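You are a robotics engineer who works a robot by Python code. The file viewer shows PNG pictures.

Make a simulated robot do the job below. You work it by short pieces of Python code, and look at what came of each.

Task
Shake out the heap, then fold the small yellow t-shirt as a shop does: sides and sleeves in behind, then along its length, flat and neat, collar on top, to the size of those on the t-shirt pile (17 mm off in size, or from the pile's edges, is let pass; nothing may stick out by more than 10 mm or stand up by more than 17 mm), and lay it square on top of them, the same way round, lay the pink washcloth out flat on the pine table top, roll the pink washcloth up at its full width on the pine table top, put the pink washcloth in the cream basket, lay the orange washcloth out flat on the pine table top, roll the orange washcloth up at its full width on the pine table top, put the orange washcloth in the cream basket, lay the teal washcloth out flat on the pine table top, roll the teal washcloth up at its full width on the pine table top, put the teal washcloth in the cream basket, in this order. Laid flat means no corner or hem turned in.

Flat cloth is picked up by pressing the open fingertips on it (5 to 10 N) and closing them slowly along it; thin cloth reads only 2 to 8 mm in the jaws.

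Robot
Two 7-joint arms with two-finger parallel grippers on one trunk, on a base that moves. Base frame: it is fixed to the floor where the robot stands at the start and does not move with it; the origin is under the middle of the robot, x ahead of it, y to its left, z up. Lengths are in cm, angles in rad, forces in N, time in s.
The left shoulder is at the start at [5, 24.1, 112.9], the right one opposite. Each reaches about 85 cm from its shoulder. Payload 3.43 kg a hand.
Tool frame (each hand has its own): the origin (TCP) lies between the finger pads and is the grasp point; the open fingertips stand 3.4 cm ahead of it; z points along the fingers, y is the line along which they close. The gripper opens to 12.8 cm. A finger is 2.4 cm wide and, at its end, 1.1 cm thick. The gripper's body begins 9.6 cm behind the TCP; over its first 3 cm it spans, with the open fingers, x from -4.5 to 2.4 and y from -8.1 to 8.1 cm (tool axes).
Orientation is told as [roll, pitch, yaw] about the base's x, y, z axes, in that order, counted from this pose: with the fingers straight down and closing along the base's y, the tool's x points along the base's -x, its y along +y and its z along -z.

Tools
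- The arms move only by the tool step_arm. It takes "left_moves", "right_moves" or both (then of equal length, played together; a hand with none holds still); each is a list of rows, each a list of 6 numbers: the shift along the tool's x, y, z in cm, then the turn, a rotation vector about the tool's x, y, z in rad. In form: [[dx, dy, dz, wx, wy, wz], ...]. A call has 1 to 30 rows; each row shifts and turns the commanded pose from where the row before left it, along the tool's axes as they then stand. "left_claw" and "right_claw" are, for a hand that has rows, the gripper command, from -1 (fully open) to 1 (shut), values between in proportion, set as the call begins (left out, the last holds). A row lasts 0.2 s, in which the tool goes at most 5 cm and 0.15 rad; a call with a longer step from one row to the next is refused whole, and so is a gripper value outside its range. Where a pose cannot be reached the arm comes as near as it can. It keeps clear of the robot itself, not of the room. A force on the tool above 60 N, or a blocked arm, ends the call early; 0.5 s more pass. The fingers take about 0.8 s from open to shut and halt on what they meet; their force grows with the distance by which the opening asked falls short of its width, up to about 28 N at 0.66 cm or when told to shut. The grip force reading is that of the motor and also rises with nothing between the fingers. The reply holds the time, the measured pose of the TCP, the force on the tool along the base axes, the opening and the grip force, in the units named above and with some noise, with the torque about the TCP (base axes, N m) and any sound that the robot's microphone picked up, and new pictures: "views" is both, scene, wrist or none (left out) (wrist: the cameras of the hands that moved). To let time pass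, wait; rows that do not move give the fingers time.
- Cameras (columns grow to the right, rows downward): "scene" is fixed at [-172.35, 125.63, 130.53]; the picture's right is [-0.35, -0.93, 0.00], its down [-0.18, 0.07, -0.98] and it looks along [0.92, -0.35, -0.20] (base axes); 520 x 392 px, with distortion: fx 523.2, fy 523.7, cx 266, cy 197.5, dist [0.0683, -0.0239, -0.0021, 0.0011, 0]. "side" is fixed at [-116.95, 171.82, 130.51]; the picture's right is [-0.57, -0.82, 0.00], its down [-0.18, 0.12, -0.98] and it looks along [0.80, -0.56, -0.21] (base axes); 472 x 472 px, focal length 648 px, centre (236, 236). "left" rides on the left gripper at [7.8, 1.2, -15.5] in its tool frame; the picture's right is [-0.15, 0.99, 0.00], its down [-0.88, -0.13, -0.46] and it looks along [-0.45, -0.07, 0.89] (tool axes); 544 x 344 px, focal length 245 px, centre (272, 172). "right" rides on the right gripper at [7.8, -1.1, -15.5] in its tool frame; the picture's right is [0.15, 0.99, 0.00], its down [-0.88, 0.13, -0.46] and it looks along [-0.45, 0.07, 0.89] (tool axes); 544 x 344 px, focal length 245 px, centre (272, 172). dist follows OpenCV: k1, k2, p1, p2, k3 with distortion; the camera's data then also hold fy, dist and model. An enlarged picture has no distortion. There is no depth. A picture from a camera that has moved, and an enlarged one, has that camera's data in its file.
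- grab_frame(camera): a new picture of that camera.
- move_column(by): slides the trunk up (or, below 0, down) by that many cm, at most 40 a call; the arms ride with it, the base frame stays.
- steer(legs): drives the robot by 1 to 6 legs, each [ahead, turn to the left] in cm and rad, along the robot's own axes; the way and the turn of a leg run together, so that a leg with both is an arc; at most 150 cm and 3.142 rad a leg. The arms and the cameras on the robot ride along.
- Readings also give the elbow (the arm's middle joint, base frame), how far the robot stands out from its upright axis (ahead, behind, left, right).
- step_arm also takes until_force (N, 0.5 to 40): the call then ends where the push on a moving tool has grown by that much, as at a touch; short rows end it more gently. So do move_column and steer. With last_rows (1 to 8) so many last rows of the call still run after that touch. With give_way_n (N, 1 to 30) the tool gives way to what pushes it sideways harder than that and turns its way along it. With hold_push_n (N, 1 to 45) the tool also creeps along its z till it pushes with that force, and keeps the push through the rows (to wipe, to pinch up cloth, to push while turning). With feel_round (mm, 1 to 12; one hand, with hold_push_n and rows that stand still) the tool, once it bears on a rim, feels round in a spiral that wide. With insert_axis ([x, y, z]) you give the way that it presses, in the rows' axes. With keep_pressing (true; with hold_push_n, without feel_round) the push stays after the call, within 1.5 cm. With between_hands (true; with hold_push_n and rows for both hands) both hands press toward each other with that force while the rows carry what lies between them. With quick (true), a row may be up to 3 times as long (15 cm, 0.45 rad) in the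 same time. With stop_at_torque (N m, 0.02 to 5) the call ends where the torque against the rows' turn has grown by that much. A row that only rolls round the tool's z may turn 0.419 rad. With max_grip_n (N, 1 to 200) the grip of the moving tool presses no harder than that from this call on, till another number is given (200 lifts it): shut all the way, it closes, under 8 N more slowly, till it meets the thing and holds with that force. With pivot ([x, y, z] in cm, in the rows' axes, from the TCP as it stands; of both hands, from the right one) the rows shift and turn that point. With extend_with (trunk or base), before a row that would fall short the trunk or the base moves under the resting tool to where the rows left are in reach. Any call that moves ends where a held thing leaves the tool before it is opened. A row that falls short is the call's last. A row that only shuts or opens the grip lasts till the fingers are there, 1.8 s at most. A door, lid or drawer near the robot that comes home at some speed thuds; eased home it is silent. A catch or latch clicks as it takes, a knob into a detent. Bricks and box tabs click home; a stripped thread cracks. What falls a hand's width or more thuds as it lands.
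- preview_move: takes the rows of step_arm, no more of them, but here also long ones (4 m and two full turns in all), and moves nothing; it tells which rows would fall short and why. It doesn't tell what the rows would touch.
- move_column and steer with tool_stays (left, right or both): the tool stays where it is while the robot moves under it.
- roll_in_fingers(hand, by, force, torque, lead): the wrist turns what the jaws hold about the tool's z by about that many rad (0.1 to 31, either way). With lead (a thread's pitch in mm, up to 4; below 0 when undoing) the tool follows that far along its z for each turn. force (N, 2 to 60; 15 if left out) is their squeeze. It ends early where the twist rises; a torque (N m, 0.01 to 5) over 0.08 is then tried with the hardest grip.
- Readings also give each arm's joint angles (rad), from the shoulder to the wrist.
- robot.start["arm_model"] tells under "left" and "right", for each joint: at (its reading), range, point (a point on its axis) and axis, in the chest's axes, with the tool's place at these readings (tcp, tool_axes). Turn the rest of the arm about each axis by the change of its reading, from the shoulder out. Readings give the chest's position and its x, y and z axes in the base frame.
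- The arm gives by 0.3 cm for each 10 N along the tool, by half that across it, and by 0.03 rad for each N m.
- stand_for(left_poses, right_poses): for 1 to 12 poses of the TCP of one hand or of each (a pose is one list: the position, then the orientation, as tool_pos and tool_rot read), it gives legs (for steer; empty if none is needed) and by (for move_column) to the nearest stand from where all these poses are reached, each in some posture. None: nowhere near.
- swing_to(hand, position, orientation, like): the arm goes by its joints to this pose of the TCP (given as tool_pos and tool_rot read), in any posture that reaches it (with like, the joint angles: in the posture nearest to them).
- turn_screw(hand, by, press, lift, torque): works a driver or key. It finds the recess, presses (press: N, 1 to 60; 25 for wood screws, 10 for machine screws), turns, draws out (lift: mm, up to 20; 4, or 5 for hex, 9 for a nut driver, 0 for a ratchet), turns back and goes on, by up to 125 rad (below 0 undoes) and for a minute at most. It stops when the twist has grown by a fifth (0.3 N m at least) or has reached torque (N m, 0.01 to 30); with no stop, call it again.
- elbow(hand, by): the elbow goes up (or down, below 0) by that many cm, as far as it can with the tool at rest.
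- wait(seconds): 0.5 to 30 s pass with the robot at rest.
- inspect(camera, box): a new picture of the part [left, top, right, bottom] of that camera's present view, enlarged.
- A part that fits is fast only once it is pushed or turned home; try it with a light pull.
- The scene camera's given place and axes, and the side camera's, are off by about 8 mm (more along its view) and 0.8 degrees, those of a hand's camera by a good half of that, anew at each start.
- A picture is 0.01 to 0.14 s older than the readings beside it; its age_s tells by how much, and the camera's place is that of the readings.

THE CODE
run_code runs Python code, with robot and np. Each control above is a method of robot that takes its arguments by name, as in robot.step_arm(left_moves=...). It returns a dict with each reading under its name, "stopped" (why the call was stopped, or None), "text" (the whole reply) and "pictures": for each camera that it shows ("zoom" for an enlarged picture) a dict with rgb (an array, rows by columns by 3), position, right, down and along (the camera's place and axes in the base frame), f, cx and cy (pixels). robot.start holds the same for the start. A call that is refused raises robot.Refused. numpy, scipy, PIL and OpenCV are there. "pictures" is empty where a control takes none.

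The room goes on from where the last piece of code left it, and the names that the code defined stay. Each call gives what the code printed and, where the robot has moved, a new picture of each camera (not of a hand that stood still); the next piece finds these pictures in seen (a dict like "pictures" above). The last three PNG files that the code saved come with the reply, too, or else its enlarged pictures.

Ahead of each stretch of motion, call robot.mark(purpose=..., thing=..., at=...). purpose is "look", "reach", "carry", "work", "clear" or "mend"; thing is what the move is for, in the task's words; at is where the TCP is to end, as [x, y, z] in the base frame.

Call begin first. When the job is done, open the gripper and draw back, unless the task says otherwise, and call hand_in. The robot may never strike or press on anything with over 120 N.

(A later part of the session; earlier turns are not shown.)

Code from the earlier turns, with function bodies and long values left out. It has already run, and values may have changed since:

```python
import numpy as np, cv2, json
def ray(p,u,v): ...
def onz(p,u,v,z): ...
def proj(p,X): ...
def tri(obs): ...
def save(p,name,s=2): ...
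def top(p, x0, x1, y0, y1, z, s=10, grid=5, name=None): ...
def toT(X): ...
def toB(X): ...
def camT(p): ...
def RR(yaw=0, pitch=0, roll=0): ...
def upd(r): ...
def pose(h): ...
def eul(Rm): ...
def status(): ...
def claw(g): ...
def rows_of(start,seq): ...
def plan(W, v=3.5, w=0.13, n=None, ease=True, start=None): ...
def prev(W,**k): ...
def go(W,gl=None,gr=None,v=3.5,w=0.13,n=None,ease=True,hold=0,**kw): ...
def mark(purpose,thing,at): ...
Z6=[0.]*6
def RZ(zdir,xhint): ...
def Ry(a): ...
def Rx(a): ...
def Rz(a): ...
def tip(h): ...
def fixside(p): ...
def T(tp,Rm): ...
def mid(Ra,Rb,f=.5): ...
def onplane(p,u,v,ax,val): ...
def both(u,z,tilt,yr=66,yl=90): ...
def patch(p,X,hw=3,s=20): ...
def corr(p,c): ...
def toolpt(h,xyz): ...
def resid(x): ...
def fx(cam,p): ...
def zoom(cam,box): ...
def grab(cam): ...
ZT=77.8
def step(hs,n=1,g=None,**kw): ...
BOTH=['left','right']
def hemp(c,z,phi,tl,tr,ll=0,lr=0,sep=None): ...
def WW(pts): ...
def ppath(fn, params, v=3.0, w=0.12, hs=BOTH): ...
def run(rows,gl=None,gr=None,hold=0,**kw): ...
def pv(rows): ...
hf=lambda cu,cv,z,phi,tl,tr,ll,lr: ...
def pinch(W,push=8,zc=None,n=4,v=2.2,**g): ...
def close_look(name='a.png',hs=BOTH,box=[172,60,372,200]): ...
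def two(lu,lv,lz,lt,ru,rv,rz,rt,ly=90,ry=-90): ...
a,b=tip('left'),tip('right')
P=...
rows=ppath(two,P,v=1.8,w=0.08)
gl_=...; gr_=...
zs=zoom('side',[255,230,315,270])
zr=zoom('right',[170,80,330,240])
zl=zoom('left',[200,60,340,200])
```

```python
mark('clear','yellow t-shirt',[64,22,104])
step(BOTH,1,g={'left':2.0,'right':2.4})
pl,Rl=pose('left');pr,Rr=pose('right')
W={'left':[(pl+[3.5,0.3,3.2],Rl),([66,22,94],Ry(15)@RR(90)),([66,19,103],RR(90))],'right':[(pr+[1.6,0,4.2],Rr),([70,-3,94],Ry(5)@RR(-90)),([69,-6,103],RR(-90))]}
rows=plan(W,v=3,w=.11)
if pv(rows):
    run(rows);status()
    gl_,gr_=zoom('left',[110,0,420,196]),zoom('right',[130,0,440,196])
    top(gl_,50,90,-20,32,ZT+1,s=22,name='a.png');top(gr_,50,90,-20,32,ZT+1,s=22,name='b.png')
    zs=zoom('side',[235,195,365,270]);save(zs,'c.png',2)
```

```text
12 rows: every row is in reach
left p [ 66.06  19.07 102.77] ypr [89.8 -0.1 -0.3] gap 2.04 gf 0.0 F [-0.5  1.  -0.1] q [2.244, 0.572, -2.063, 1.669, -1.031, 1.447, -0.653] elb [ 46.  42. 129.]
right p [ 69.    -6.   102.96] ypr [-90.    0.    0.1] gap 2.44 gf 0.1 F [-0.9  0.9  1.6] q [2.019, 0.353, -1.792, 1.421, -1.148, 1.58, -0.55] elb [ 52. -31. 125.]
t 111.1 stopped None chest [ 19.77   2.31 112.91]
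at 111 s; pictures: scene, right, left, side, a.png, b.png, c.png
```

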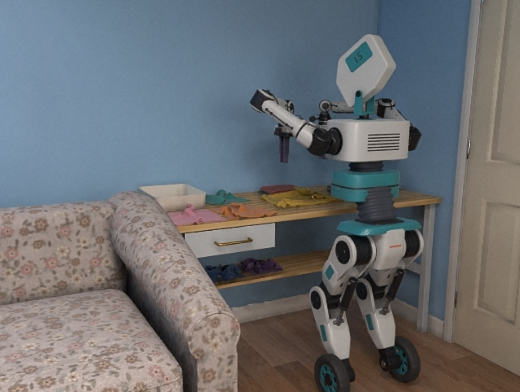

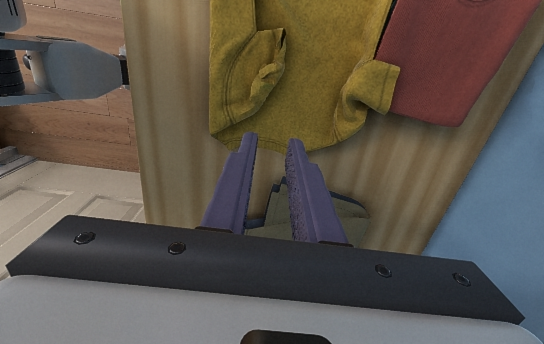

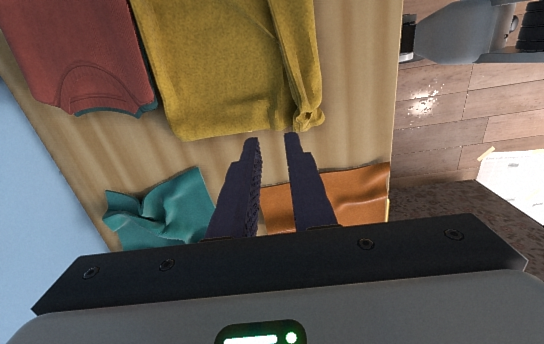

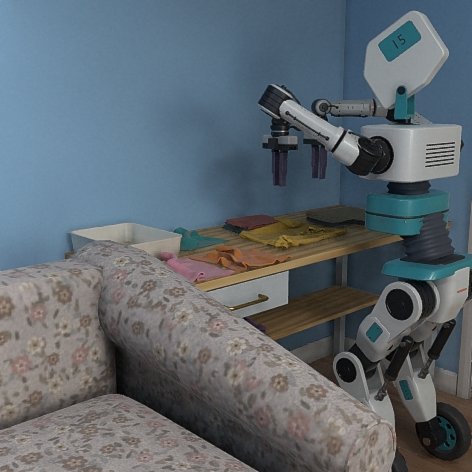

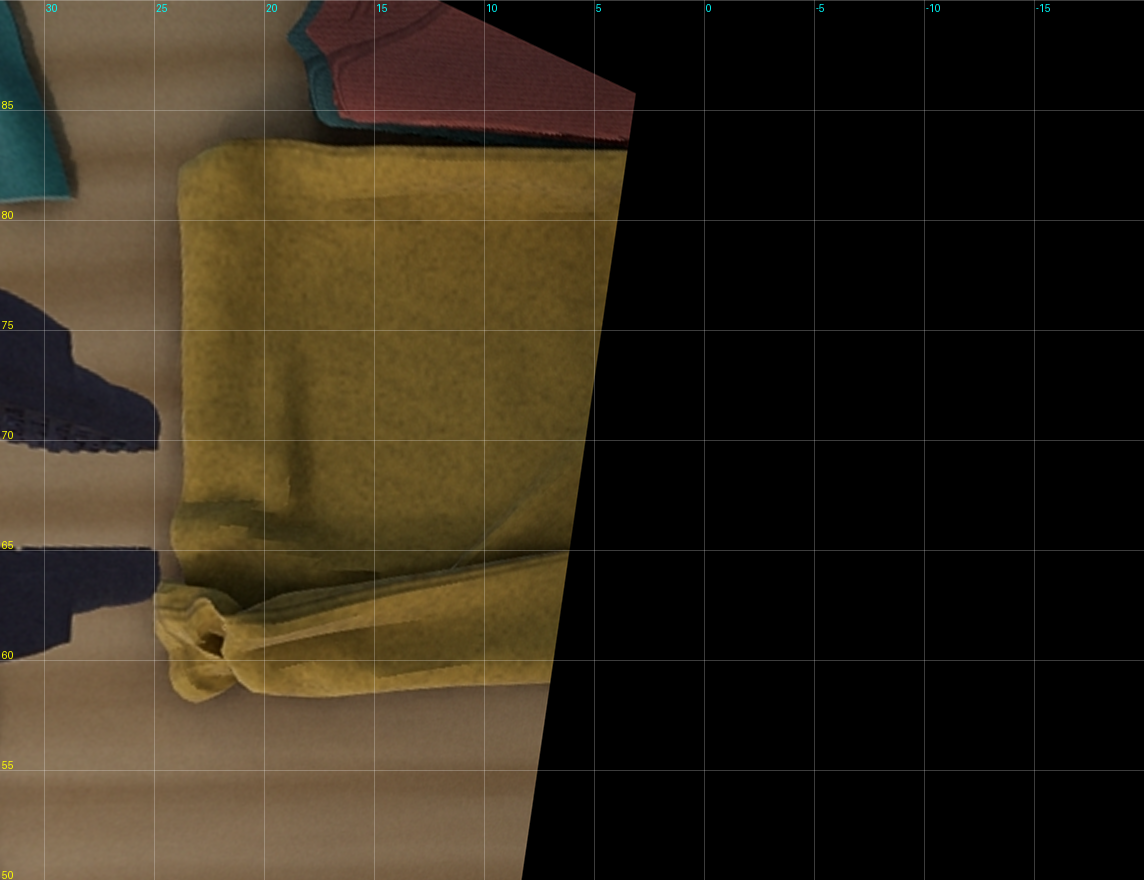

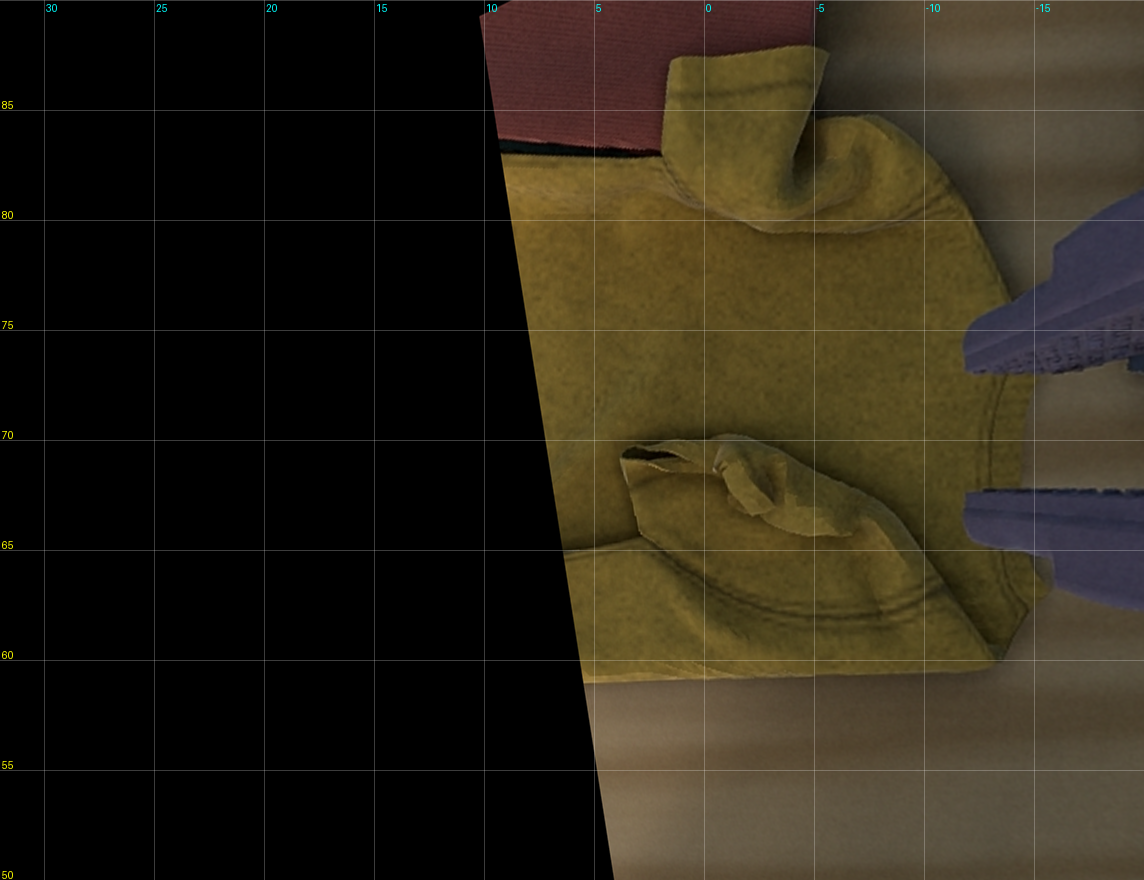

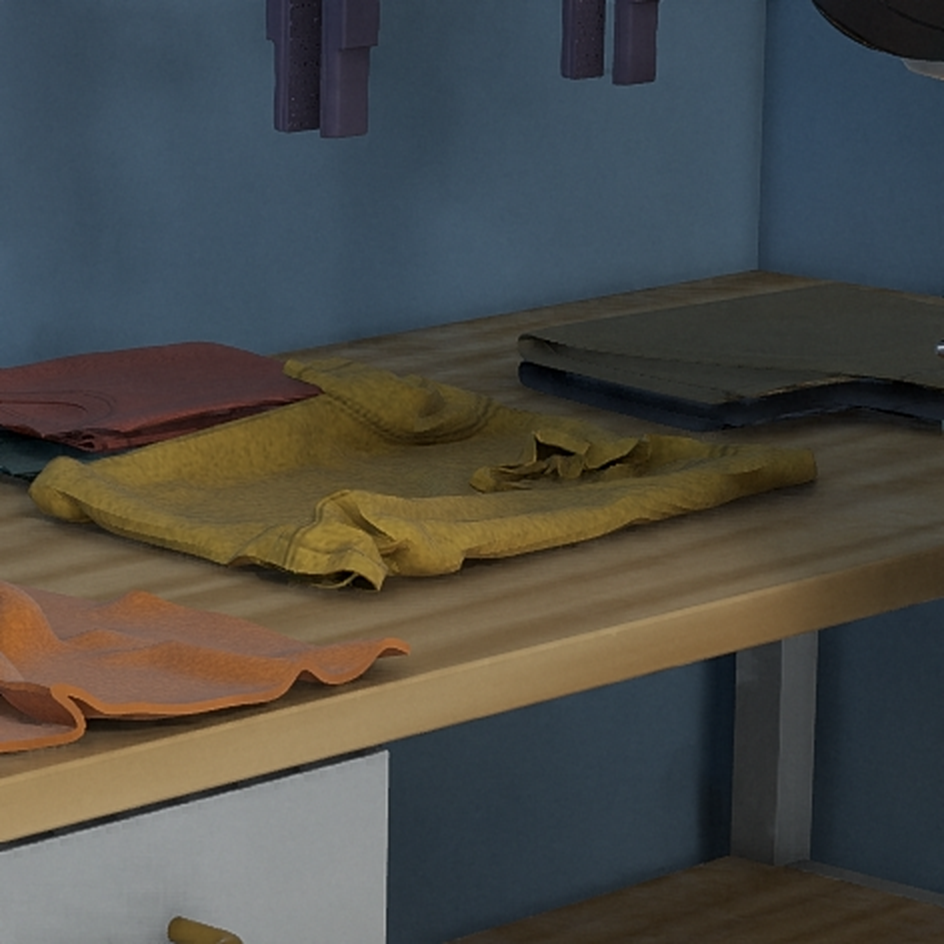

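```python
za=zoom('left',[270,80,350,140]);save(za,'a.png',2)
zb=zoom('right',[215,20,305,125]);save(zb,'b.png',2)
zc=zoom('side',[235,225,300,260]);save(zc['rgb'][100:400],'c.png',3)
```

```text
at 111 s; pictures: a.png, b.png, c.png
```

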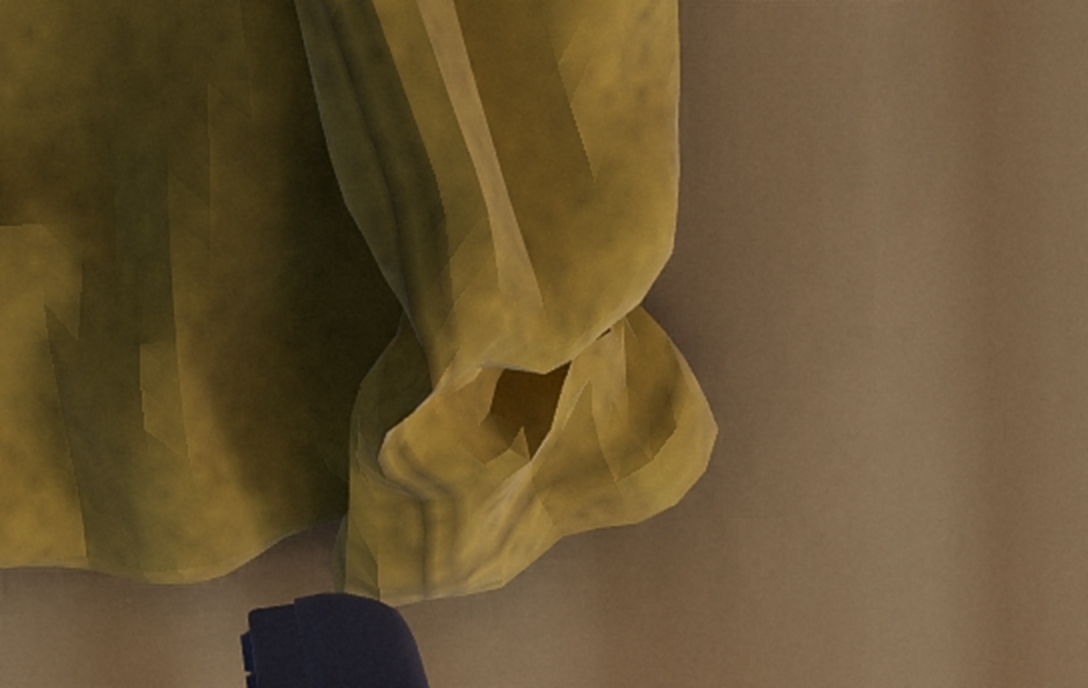

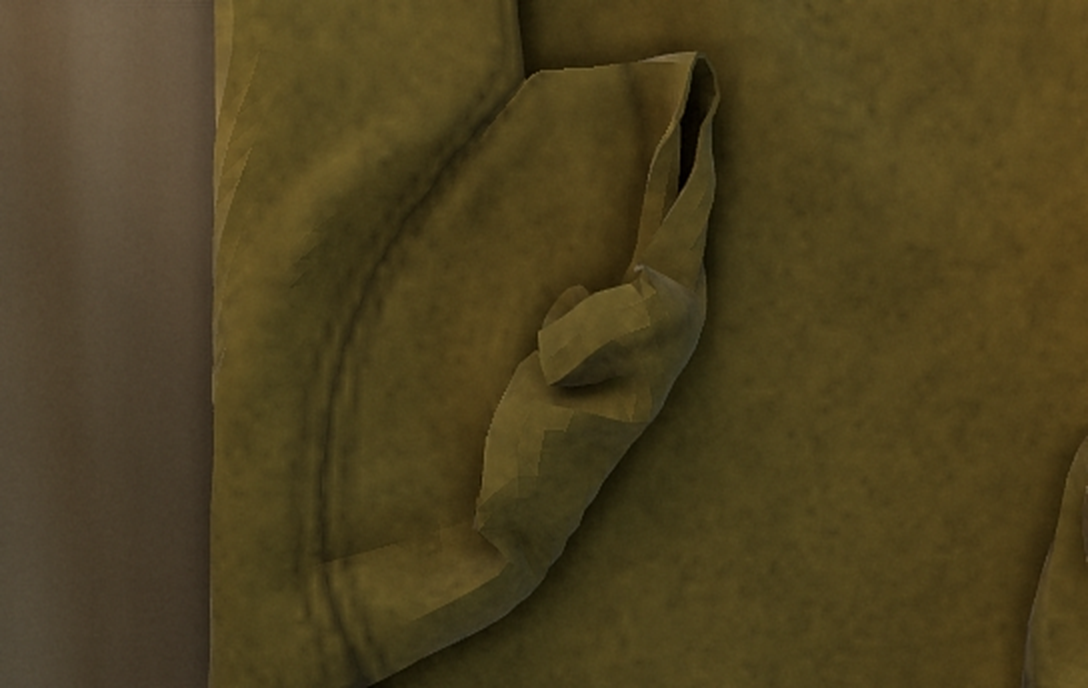

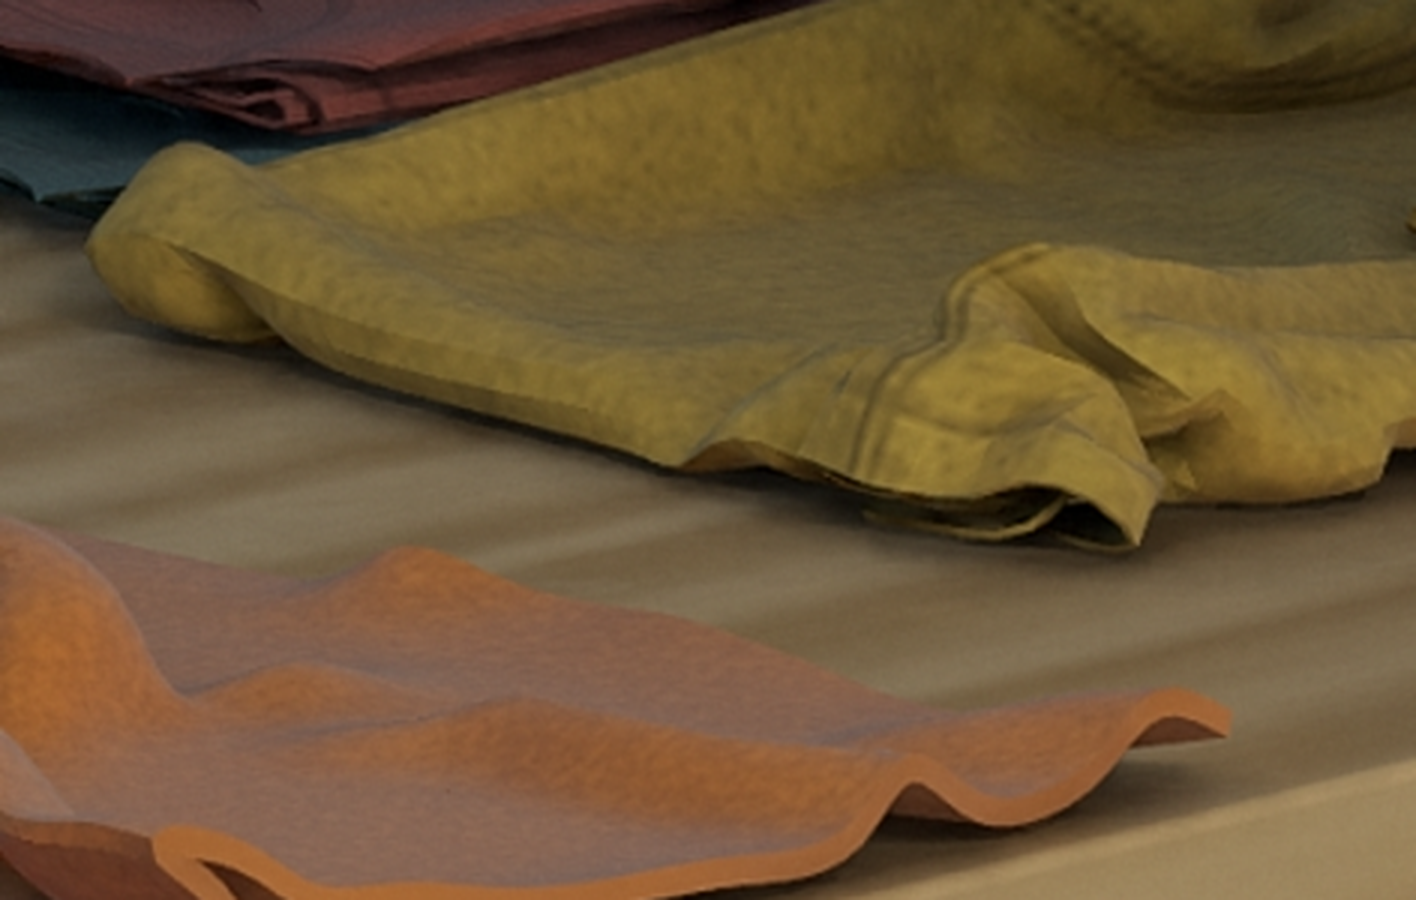

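```python
Rs=RR(-113)
mark('mend','yellow t-shirt',[73,-6,82.5])
go({'right':[T([63.8,-2.2,84],Rs),T([63.6,-2.1,79.3],Rs)]},gr=0.0,v=3)
status()
go({'right':[T([69,-4.3,79.2],Rs),T([73.5,-6.0,78.9],Rs)]},v=1.2);status()
zc=zoom('side',[275,205,340,250]);save(zc['rgb'][60:400],'c.png',3)
close_look('a.png',['right'],[150,60,370,220])
```

```text
["right joints allow a turn about the tool's z of: [3.142, -3.142]"]
left p [ 66.06  19.05 102.81] ypr [89.8 -0.1 -0.1] gap 2.04 gf 0.1 F [-1.   1.3  0.6] q [2.244, 0.572, -2.063, 1.665, -1.028, 1.45, -0.656] elb [ 47.  42. 129.]
right p [63.53 -2.04 82.72] ypr [-113.2    0.1    0. ] gap 0.0 gf 1.3 F [-2.5 -0.3  1.4] q [1.77, 0.271, -2.025, 1.667, -1.403, 1.157, 0.15] elb [ 55. -28. 118.]
t 113.5 stopped None chest [ 19.76   2.3  112.84]
["right joints allow a turn about the tool's z of: [3.491, -2.793]"]
left p [ 66.07  19.05 102.79] ypr [89.8 -0.1 -0.1] gap 2.04 gf 0.0 F [-0.9  0.9  0.2] q [2.241, 0.572, -2.065, 1.667, -1.03, 1.445, -0.654] elb [ 47.  42. 129.]
right p [73.54 -5.96 82.24] ypr [-112.6    0.1   -0.2] gap 0.0 gf 1.0 F [-2.5  0.3  1.8] q [1.682, 0.25, -2.007, 1.25, -1.323, 1.222, -0.243] elb [ 55. -28. 116.]
t 115.9 stopped None chest [ 19.77   2.3  113.04]
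at 116 s; pictures: scene, right, side, c.png, a.png
```

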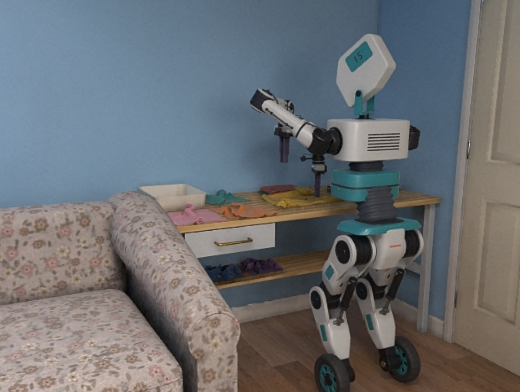

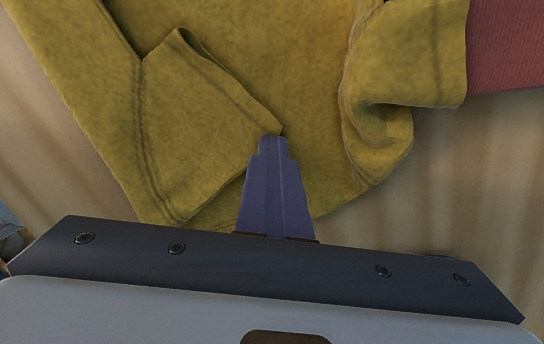

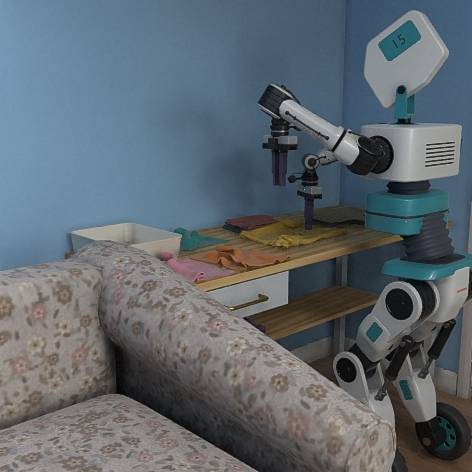

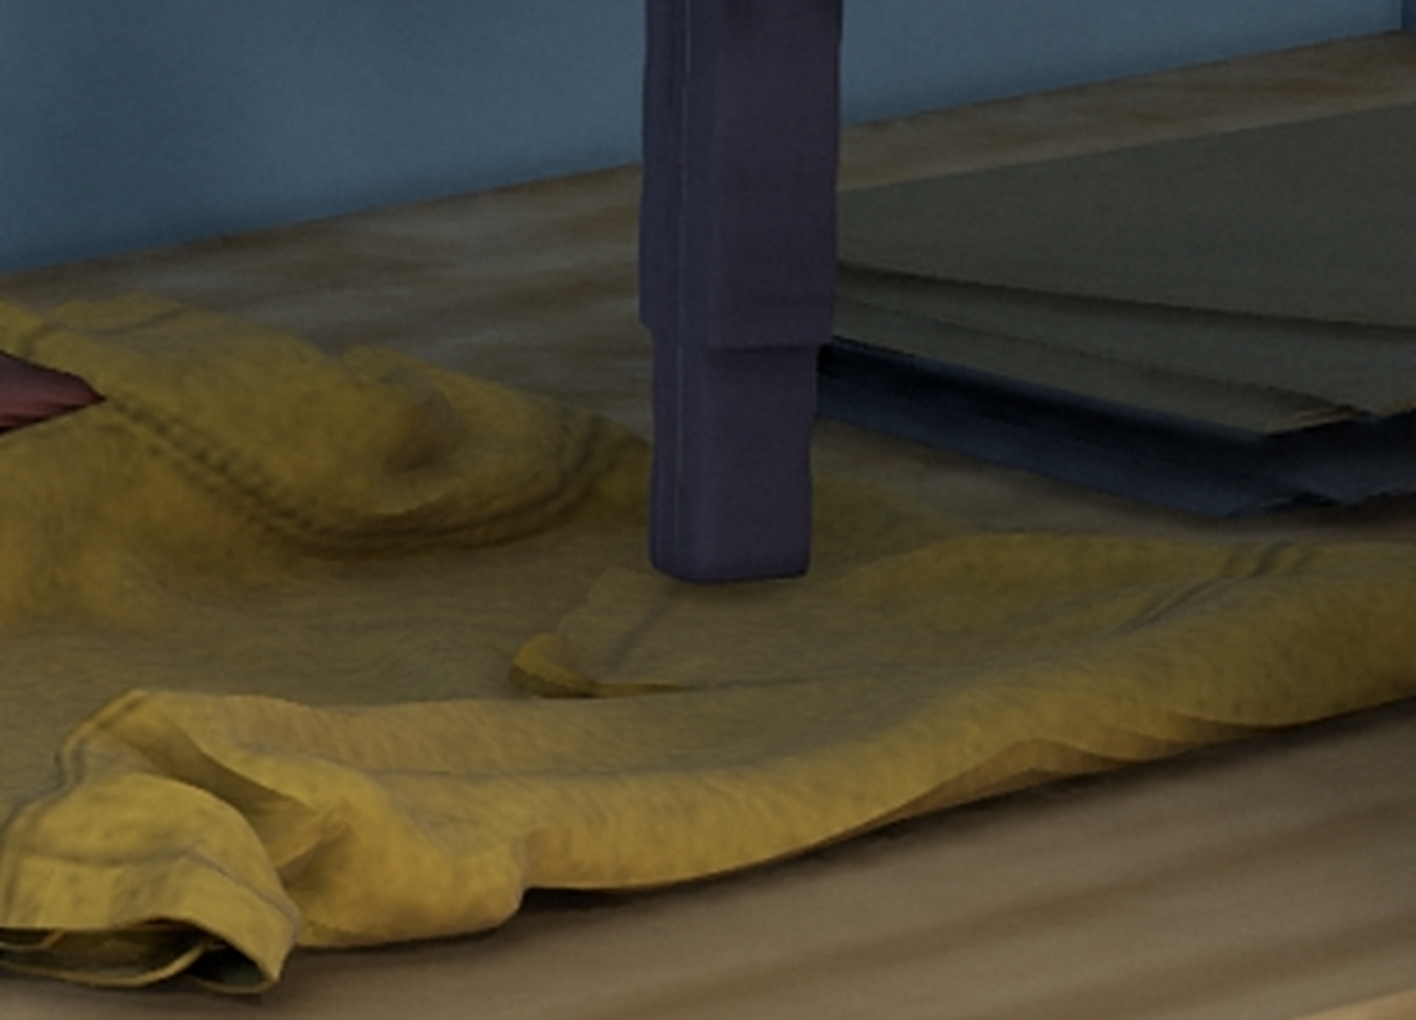

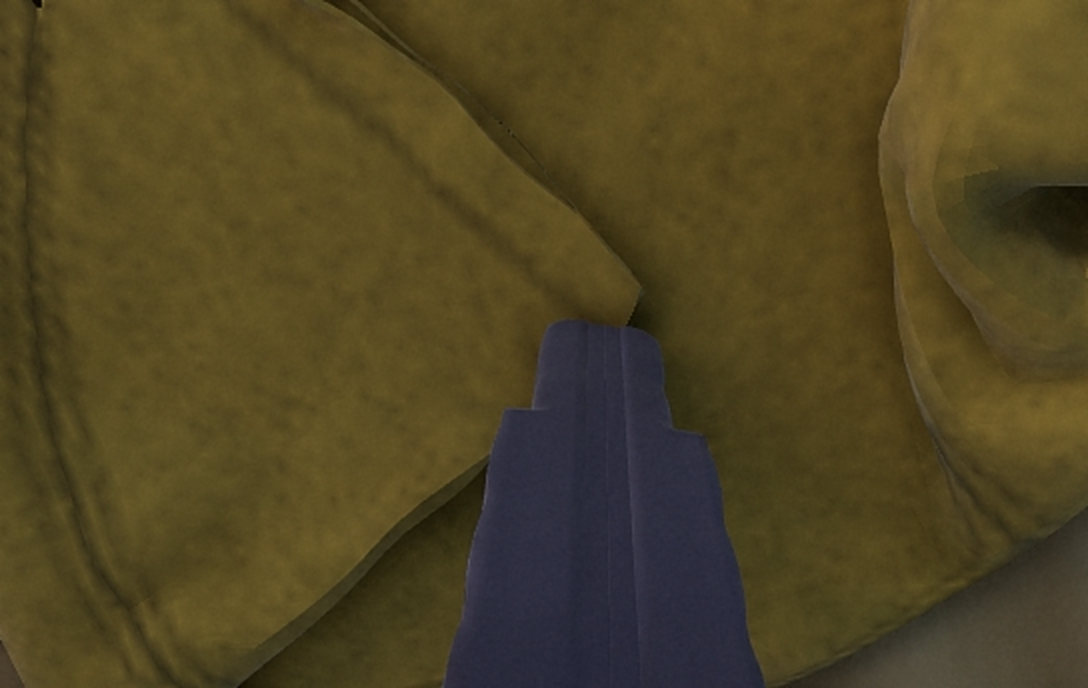

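```python
mark('mend','yellow t-shirt',[61,24.2,82])
W={'left':[T([63,23,92],RR(45)),T([61,24.2,84],RR(3))],'right':[T([72,-6.5,83],Rs),T([61.6,-8.5,83.5],RR(-100))]}
rows=plan(W,v=3,w=.14)
if pv(rows):
    run(rows,gl=2.8);status()
    zl=zoom('left',[150,20,400,200]);top(zl,52,80,12,32,ZT+1,s=32,name='a.png',grid=2)
    gr_=zoom('right',[130,0,480,222]);top(gr_,52,90,-20,12,ZT+1,s=25,name='b.png')
```

```text
13 rows: every row is in reach
left p [60.95 24.11 87.4 ] ypr [ 3.   0.3 -0.2] gap 2.83 gf 0.1 F [-1.2 -0.7 -1. ] q [1.957, 0.836, -2.105, 1.997, -1.424, 1.25, -2.023] elb [ 46.  48. 120.]
right p [61.59 -8.5  86.93] ypr [-100.    -0.2    0.1] gap 0.0 gf 1.4 F [-2.9  0.2  1.3] q [1.883, 0.496, -2.019, 1.88, -1.389, 1.216, -0.106] elb [ 52. -35. 121.]
t 119.0 stopped None chest [ 19.75   2.3  112.85]
at 119 s; pictures: scene, right, left, side, a.png, b.png
```

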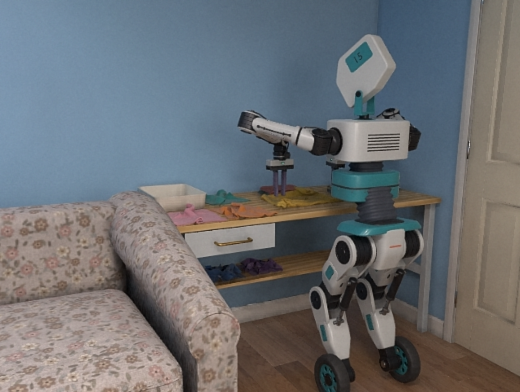

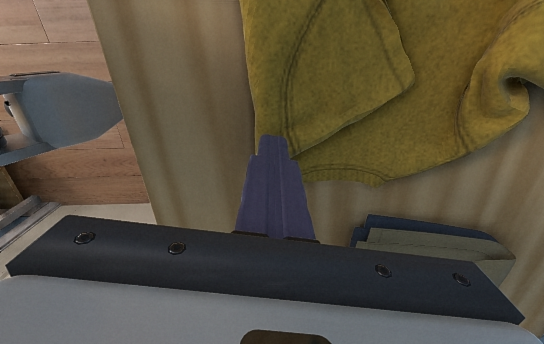

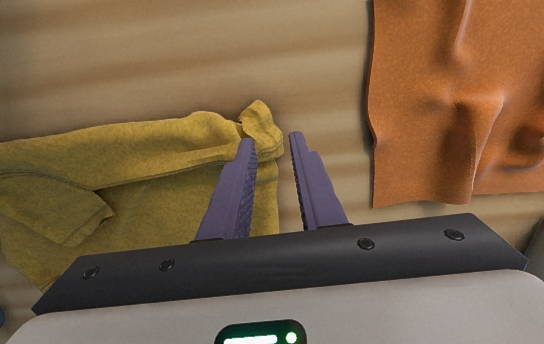

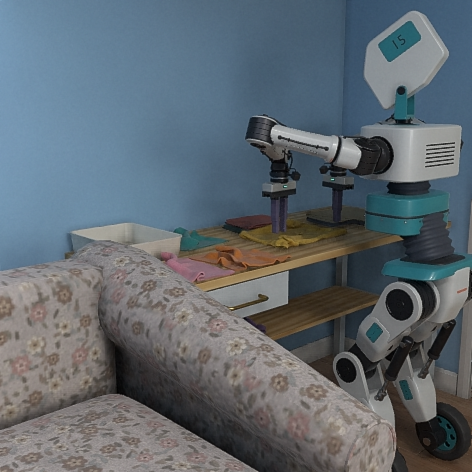

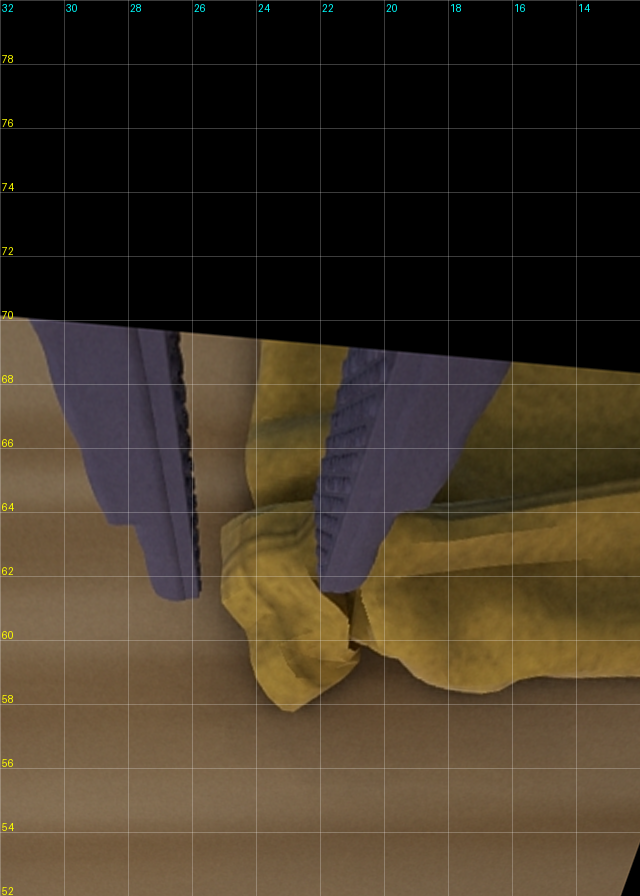

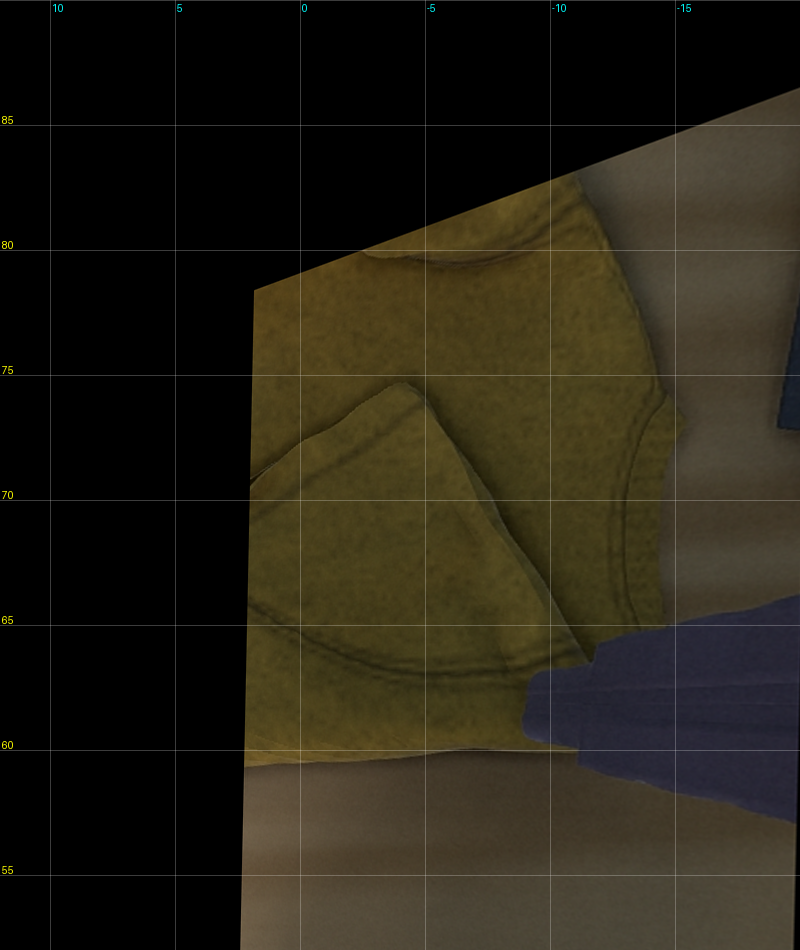

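```python
go({'left':[T([60.9,24.0,79.0],Rx(-4)@RR(3))],'right':[T([61.7,-8.5,79.0],RR(-100))]},v=2.2)
step(BOTH,5,hold_push_n=6);status()
r=upd(robot.step_arm(left_moves=[Z6]*4,left_claw=1,hold_push_n=7,max_grip_n=25));status()
close_look()
```

```text
["left joints allow a turn about the tool's z of: [0.873, -5.061]", "right joints allow a turn about the tool's z of: [3.316, -2.793]"]
left p [60.93 24.19 82.03] ypr [ 3.  -0.2 -4. ] gap 2.81 gf 0.0 F [0.3 1.7 5.7] q [1.841, 0.86, -2.157, 1.979, -1.522, 1.093, -2.04] elb [ 46.  49. 118.]
right p [61.67 -8.52 82.07] ypr [-100.     0.2    0. ] gap 0.0 gf 1.5 F [-2.2  0.5  3. ] q [1.785, 0.476, -2.068, 1.85, -1.485, 1.136, -0.087] elb [ 53. -34. 118.]
t 121.5 stopped None chest [ 19.71   2.28 112.92]
left p [61.   24.14 82.04] ypr [ 3.2  0.  -4.3] gap 0.23 gf 27.9 F [-1.  -0.7  7.3] q [1.838, 0.864, -2.154, 1.974, -1.515, 1.091, -2.047] elb [ 46.  49. 118.]
right p [61.69 -8.51 81.99] ypr [-100.     0.2    0. ] gap 0.0 gf 1.8 F [-3.1  0.8  3.8] q [1.784, 0.475, -2.068, 1.85, -1.487, 1.134, -0.087] elb [ 53. -34. 118.]
t 123.5 stopped None chest [ 19.7    2.28 112.92]
at 124 s; pictures: scene, right, left, side, a.png
```

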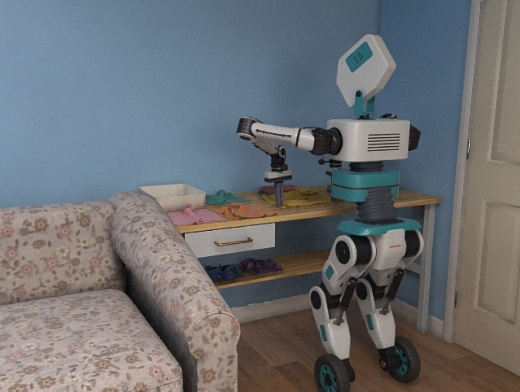

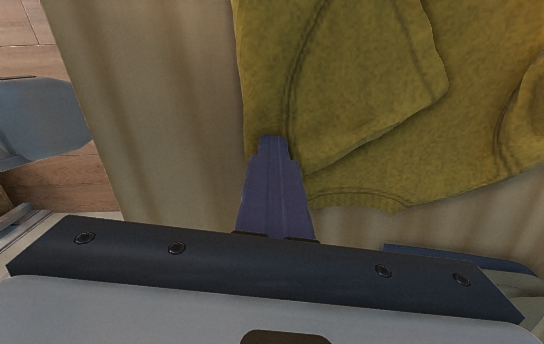

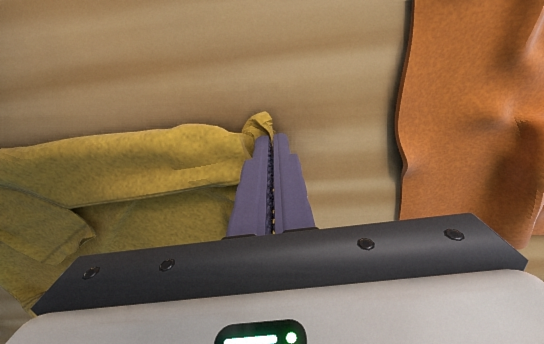

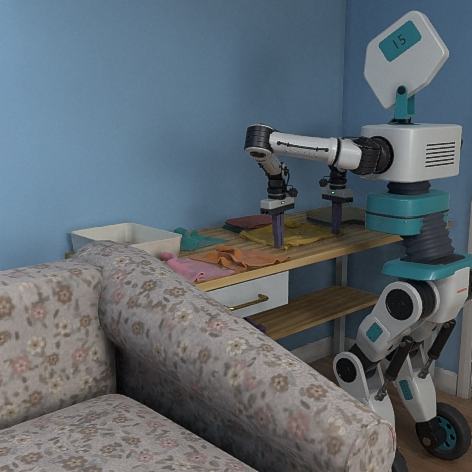

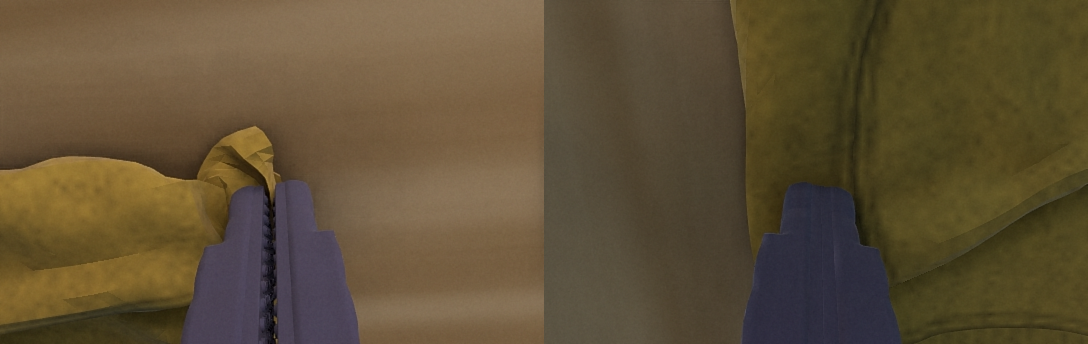

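```python
pr,Rr=pose('right')
go({'left':[T([60.7,26.6,79.3],Rx(-15)@RR(3))],'right':[(pr+[0,0,-0.15],Rr)]},v=0.8,w=.06);status()
zc=zoom('side',[235,205,335,262]);save(zc['rgb'][60:400],'c.png',3);close_look('a.png',['left'],[60,60,360,230])
```

```text
["left joints allow a turn about the tool's z of: [0.524, -5.411]", "right joints allow a turn about the tool's z of: [3.316, -2.793]"]
left p [60.63 27.57 82.23] ypr [  2.9   0.8 -14.6] gap 0.23 gf 27.7 F [ 1.   0.3 -0.5] q [1.81, 1.087, -2.128, 1.955, -1.398, 1.03, -2.335] elb [ 40.  53. 116.]
right p [61.7  -8.49 81.96] ypr [-100.     0.2    0. ] gap 0.0 gf 1.7 F [-2.6 -0.1  3.4] q [1.784, 0.475, -2.068, 1.85, -1.487, 1.134, -0.087] elb [ 53. -34. 118.]
t 125.0 stopped None chest [ 19.74   2.31 112.92]
at 125 s; pictures: scene, left, side, c.png, a.png
```

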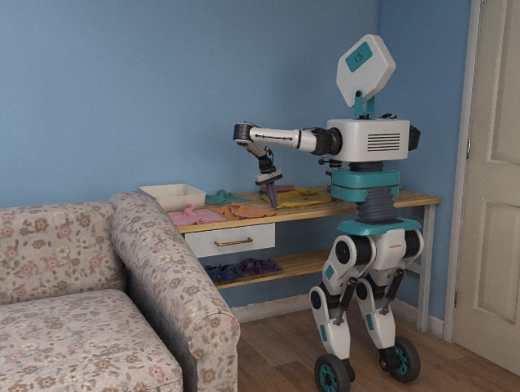

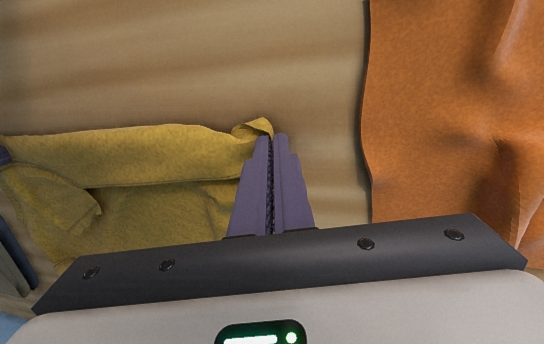

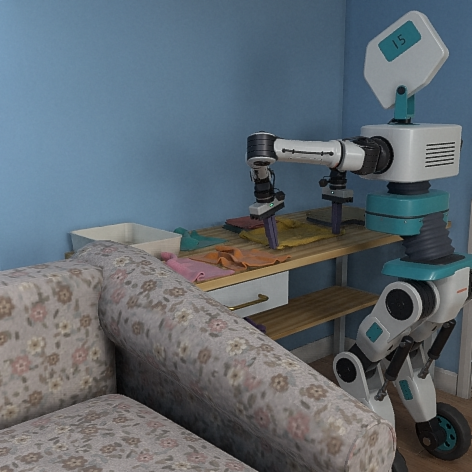

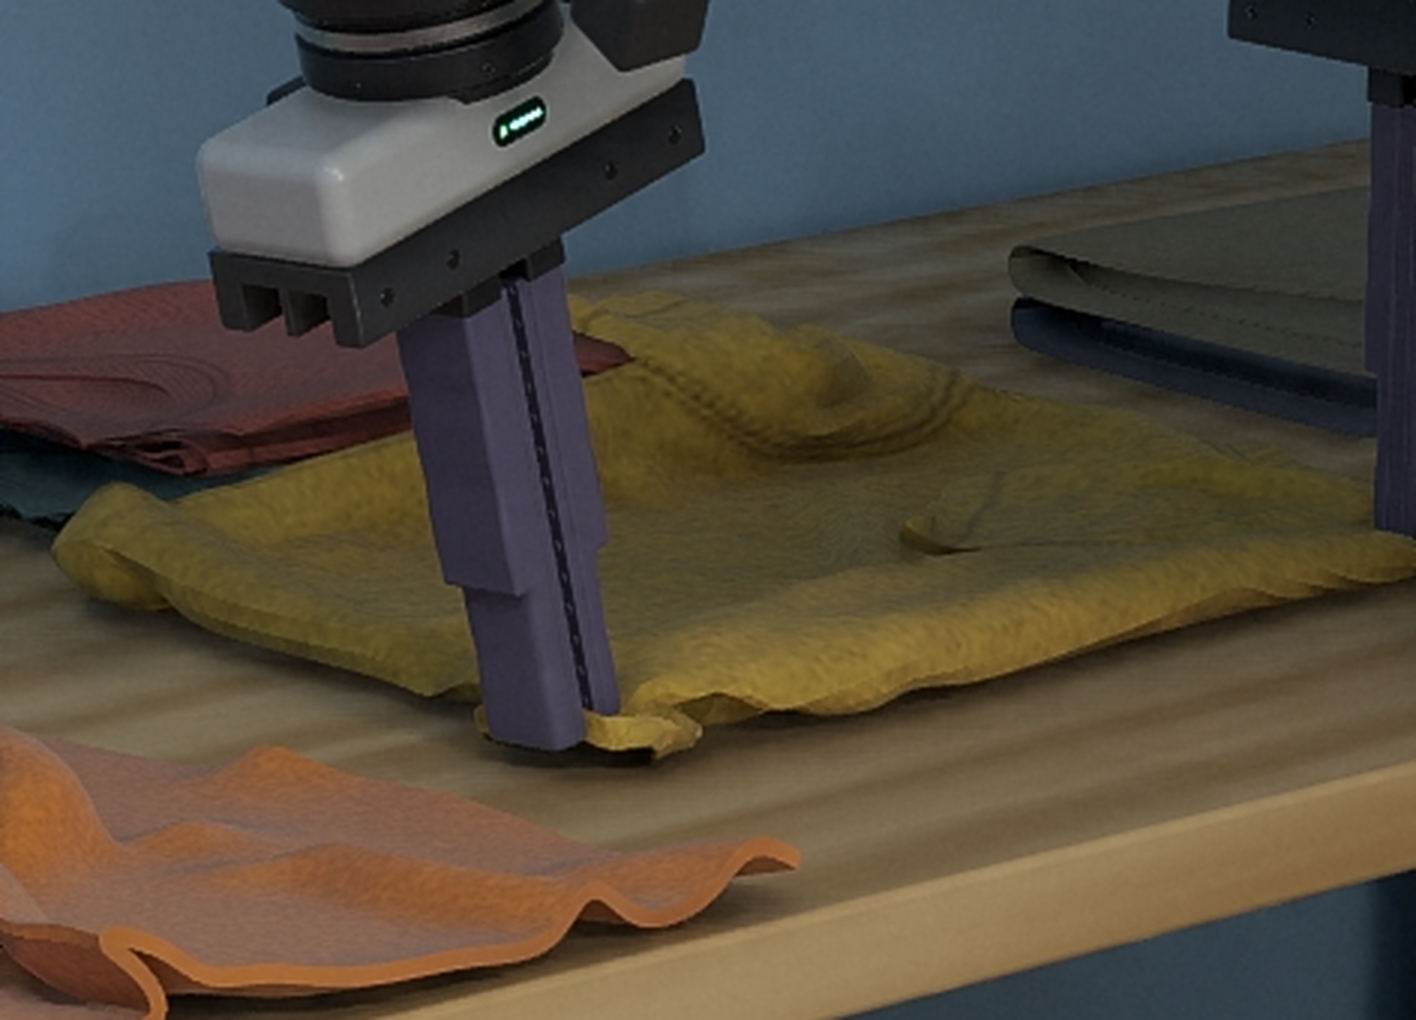

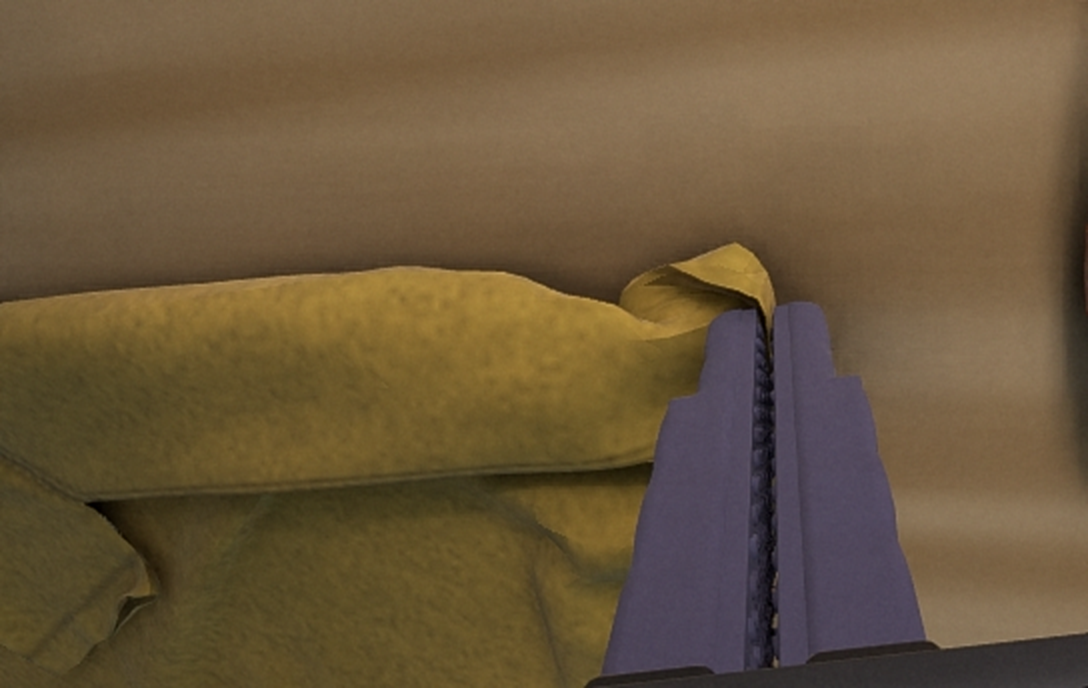

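```python
def shift(dl,dr,v=1.0,**kw):
    W={}
    for h,dd in [('left',dl),('right',dr)]:
        if dd is not None:
            p,Rm=pose(h);W[h]=[(p+np.array(dd,float),Rm)]
    return run(plan(W,v=v),**kw)
shift([-3,0.6,-0.2],[-3,0,-0.05]);status()
zc=zoom('side',[235,205,335,262]);save(zc['rgb'][60:400],'c.png',3);close_look('a.png',BOTH,[60,20,500,240])
```

```text
left p [57.62 28.11 82.09] ypr [  2.9   0.7 -14.5] gap 0.23 gf 27.9 F [ 0.2 -0.3 -1. ] q [1.82, 1.176, -2.142, 2.066, -1.463, 1.038, -2.293] elb [ 38.  54. 115.]
right p [58.72 -8.48 81.9 ] ypr [-100.     0.3    0.1] gap 0.0 gf 1.4 F [-1.7  1.   4.1] q [1.796, 0.497, -2.079, 1.967, -1.536, 1.124, 0.016] elb [ 52. -35. 118.]
t 126.3 stopped None chest [ 19.74   2.3  112.92]
at 126 s; pictures: scene, right, left, side, c.png, a.png
```

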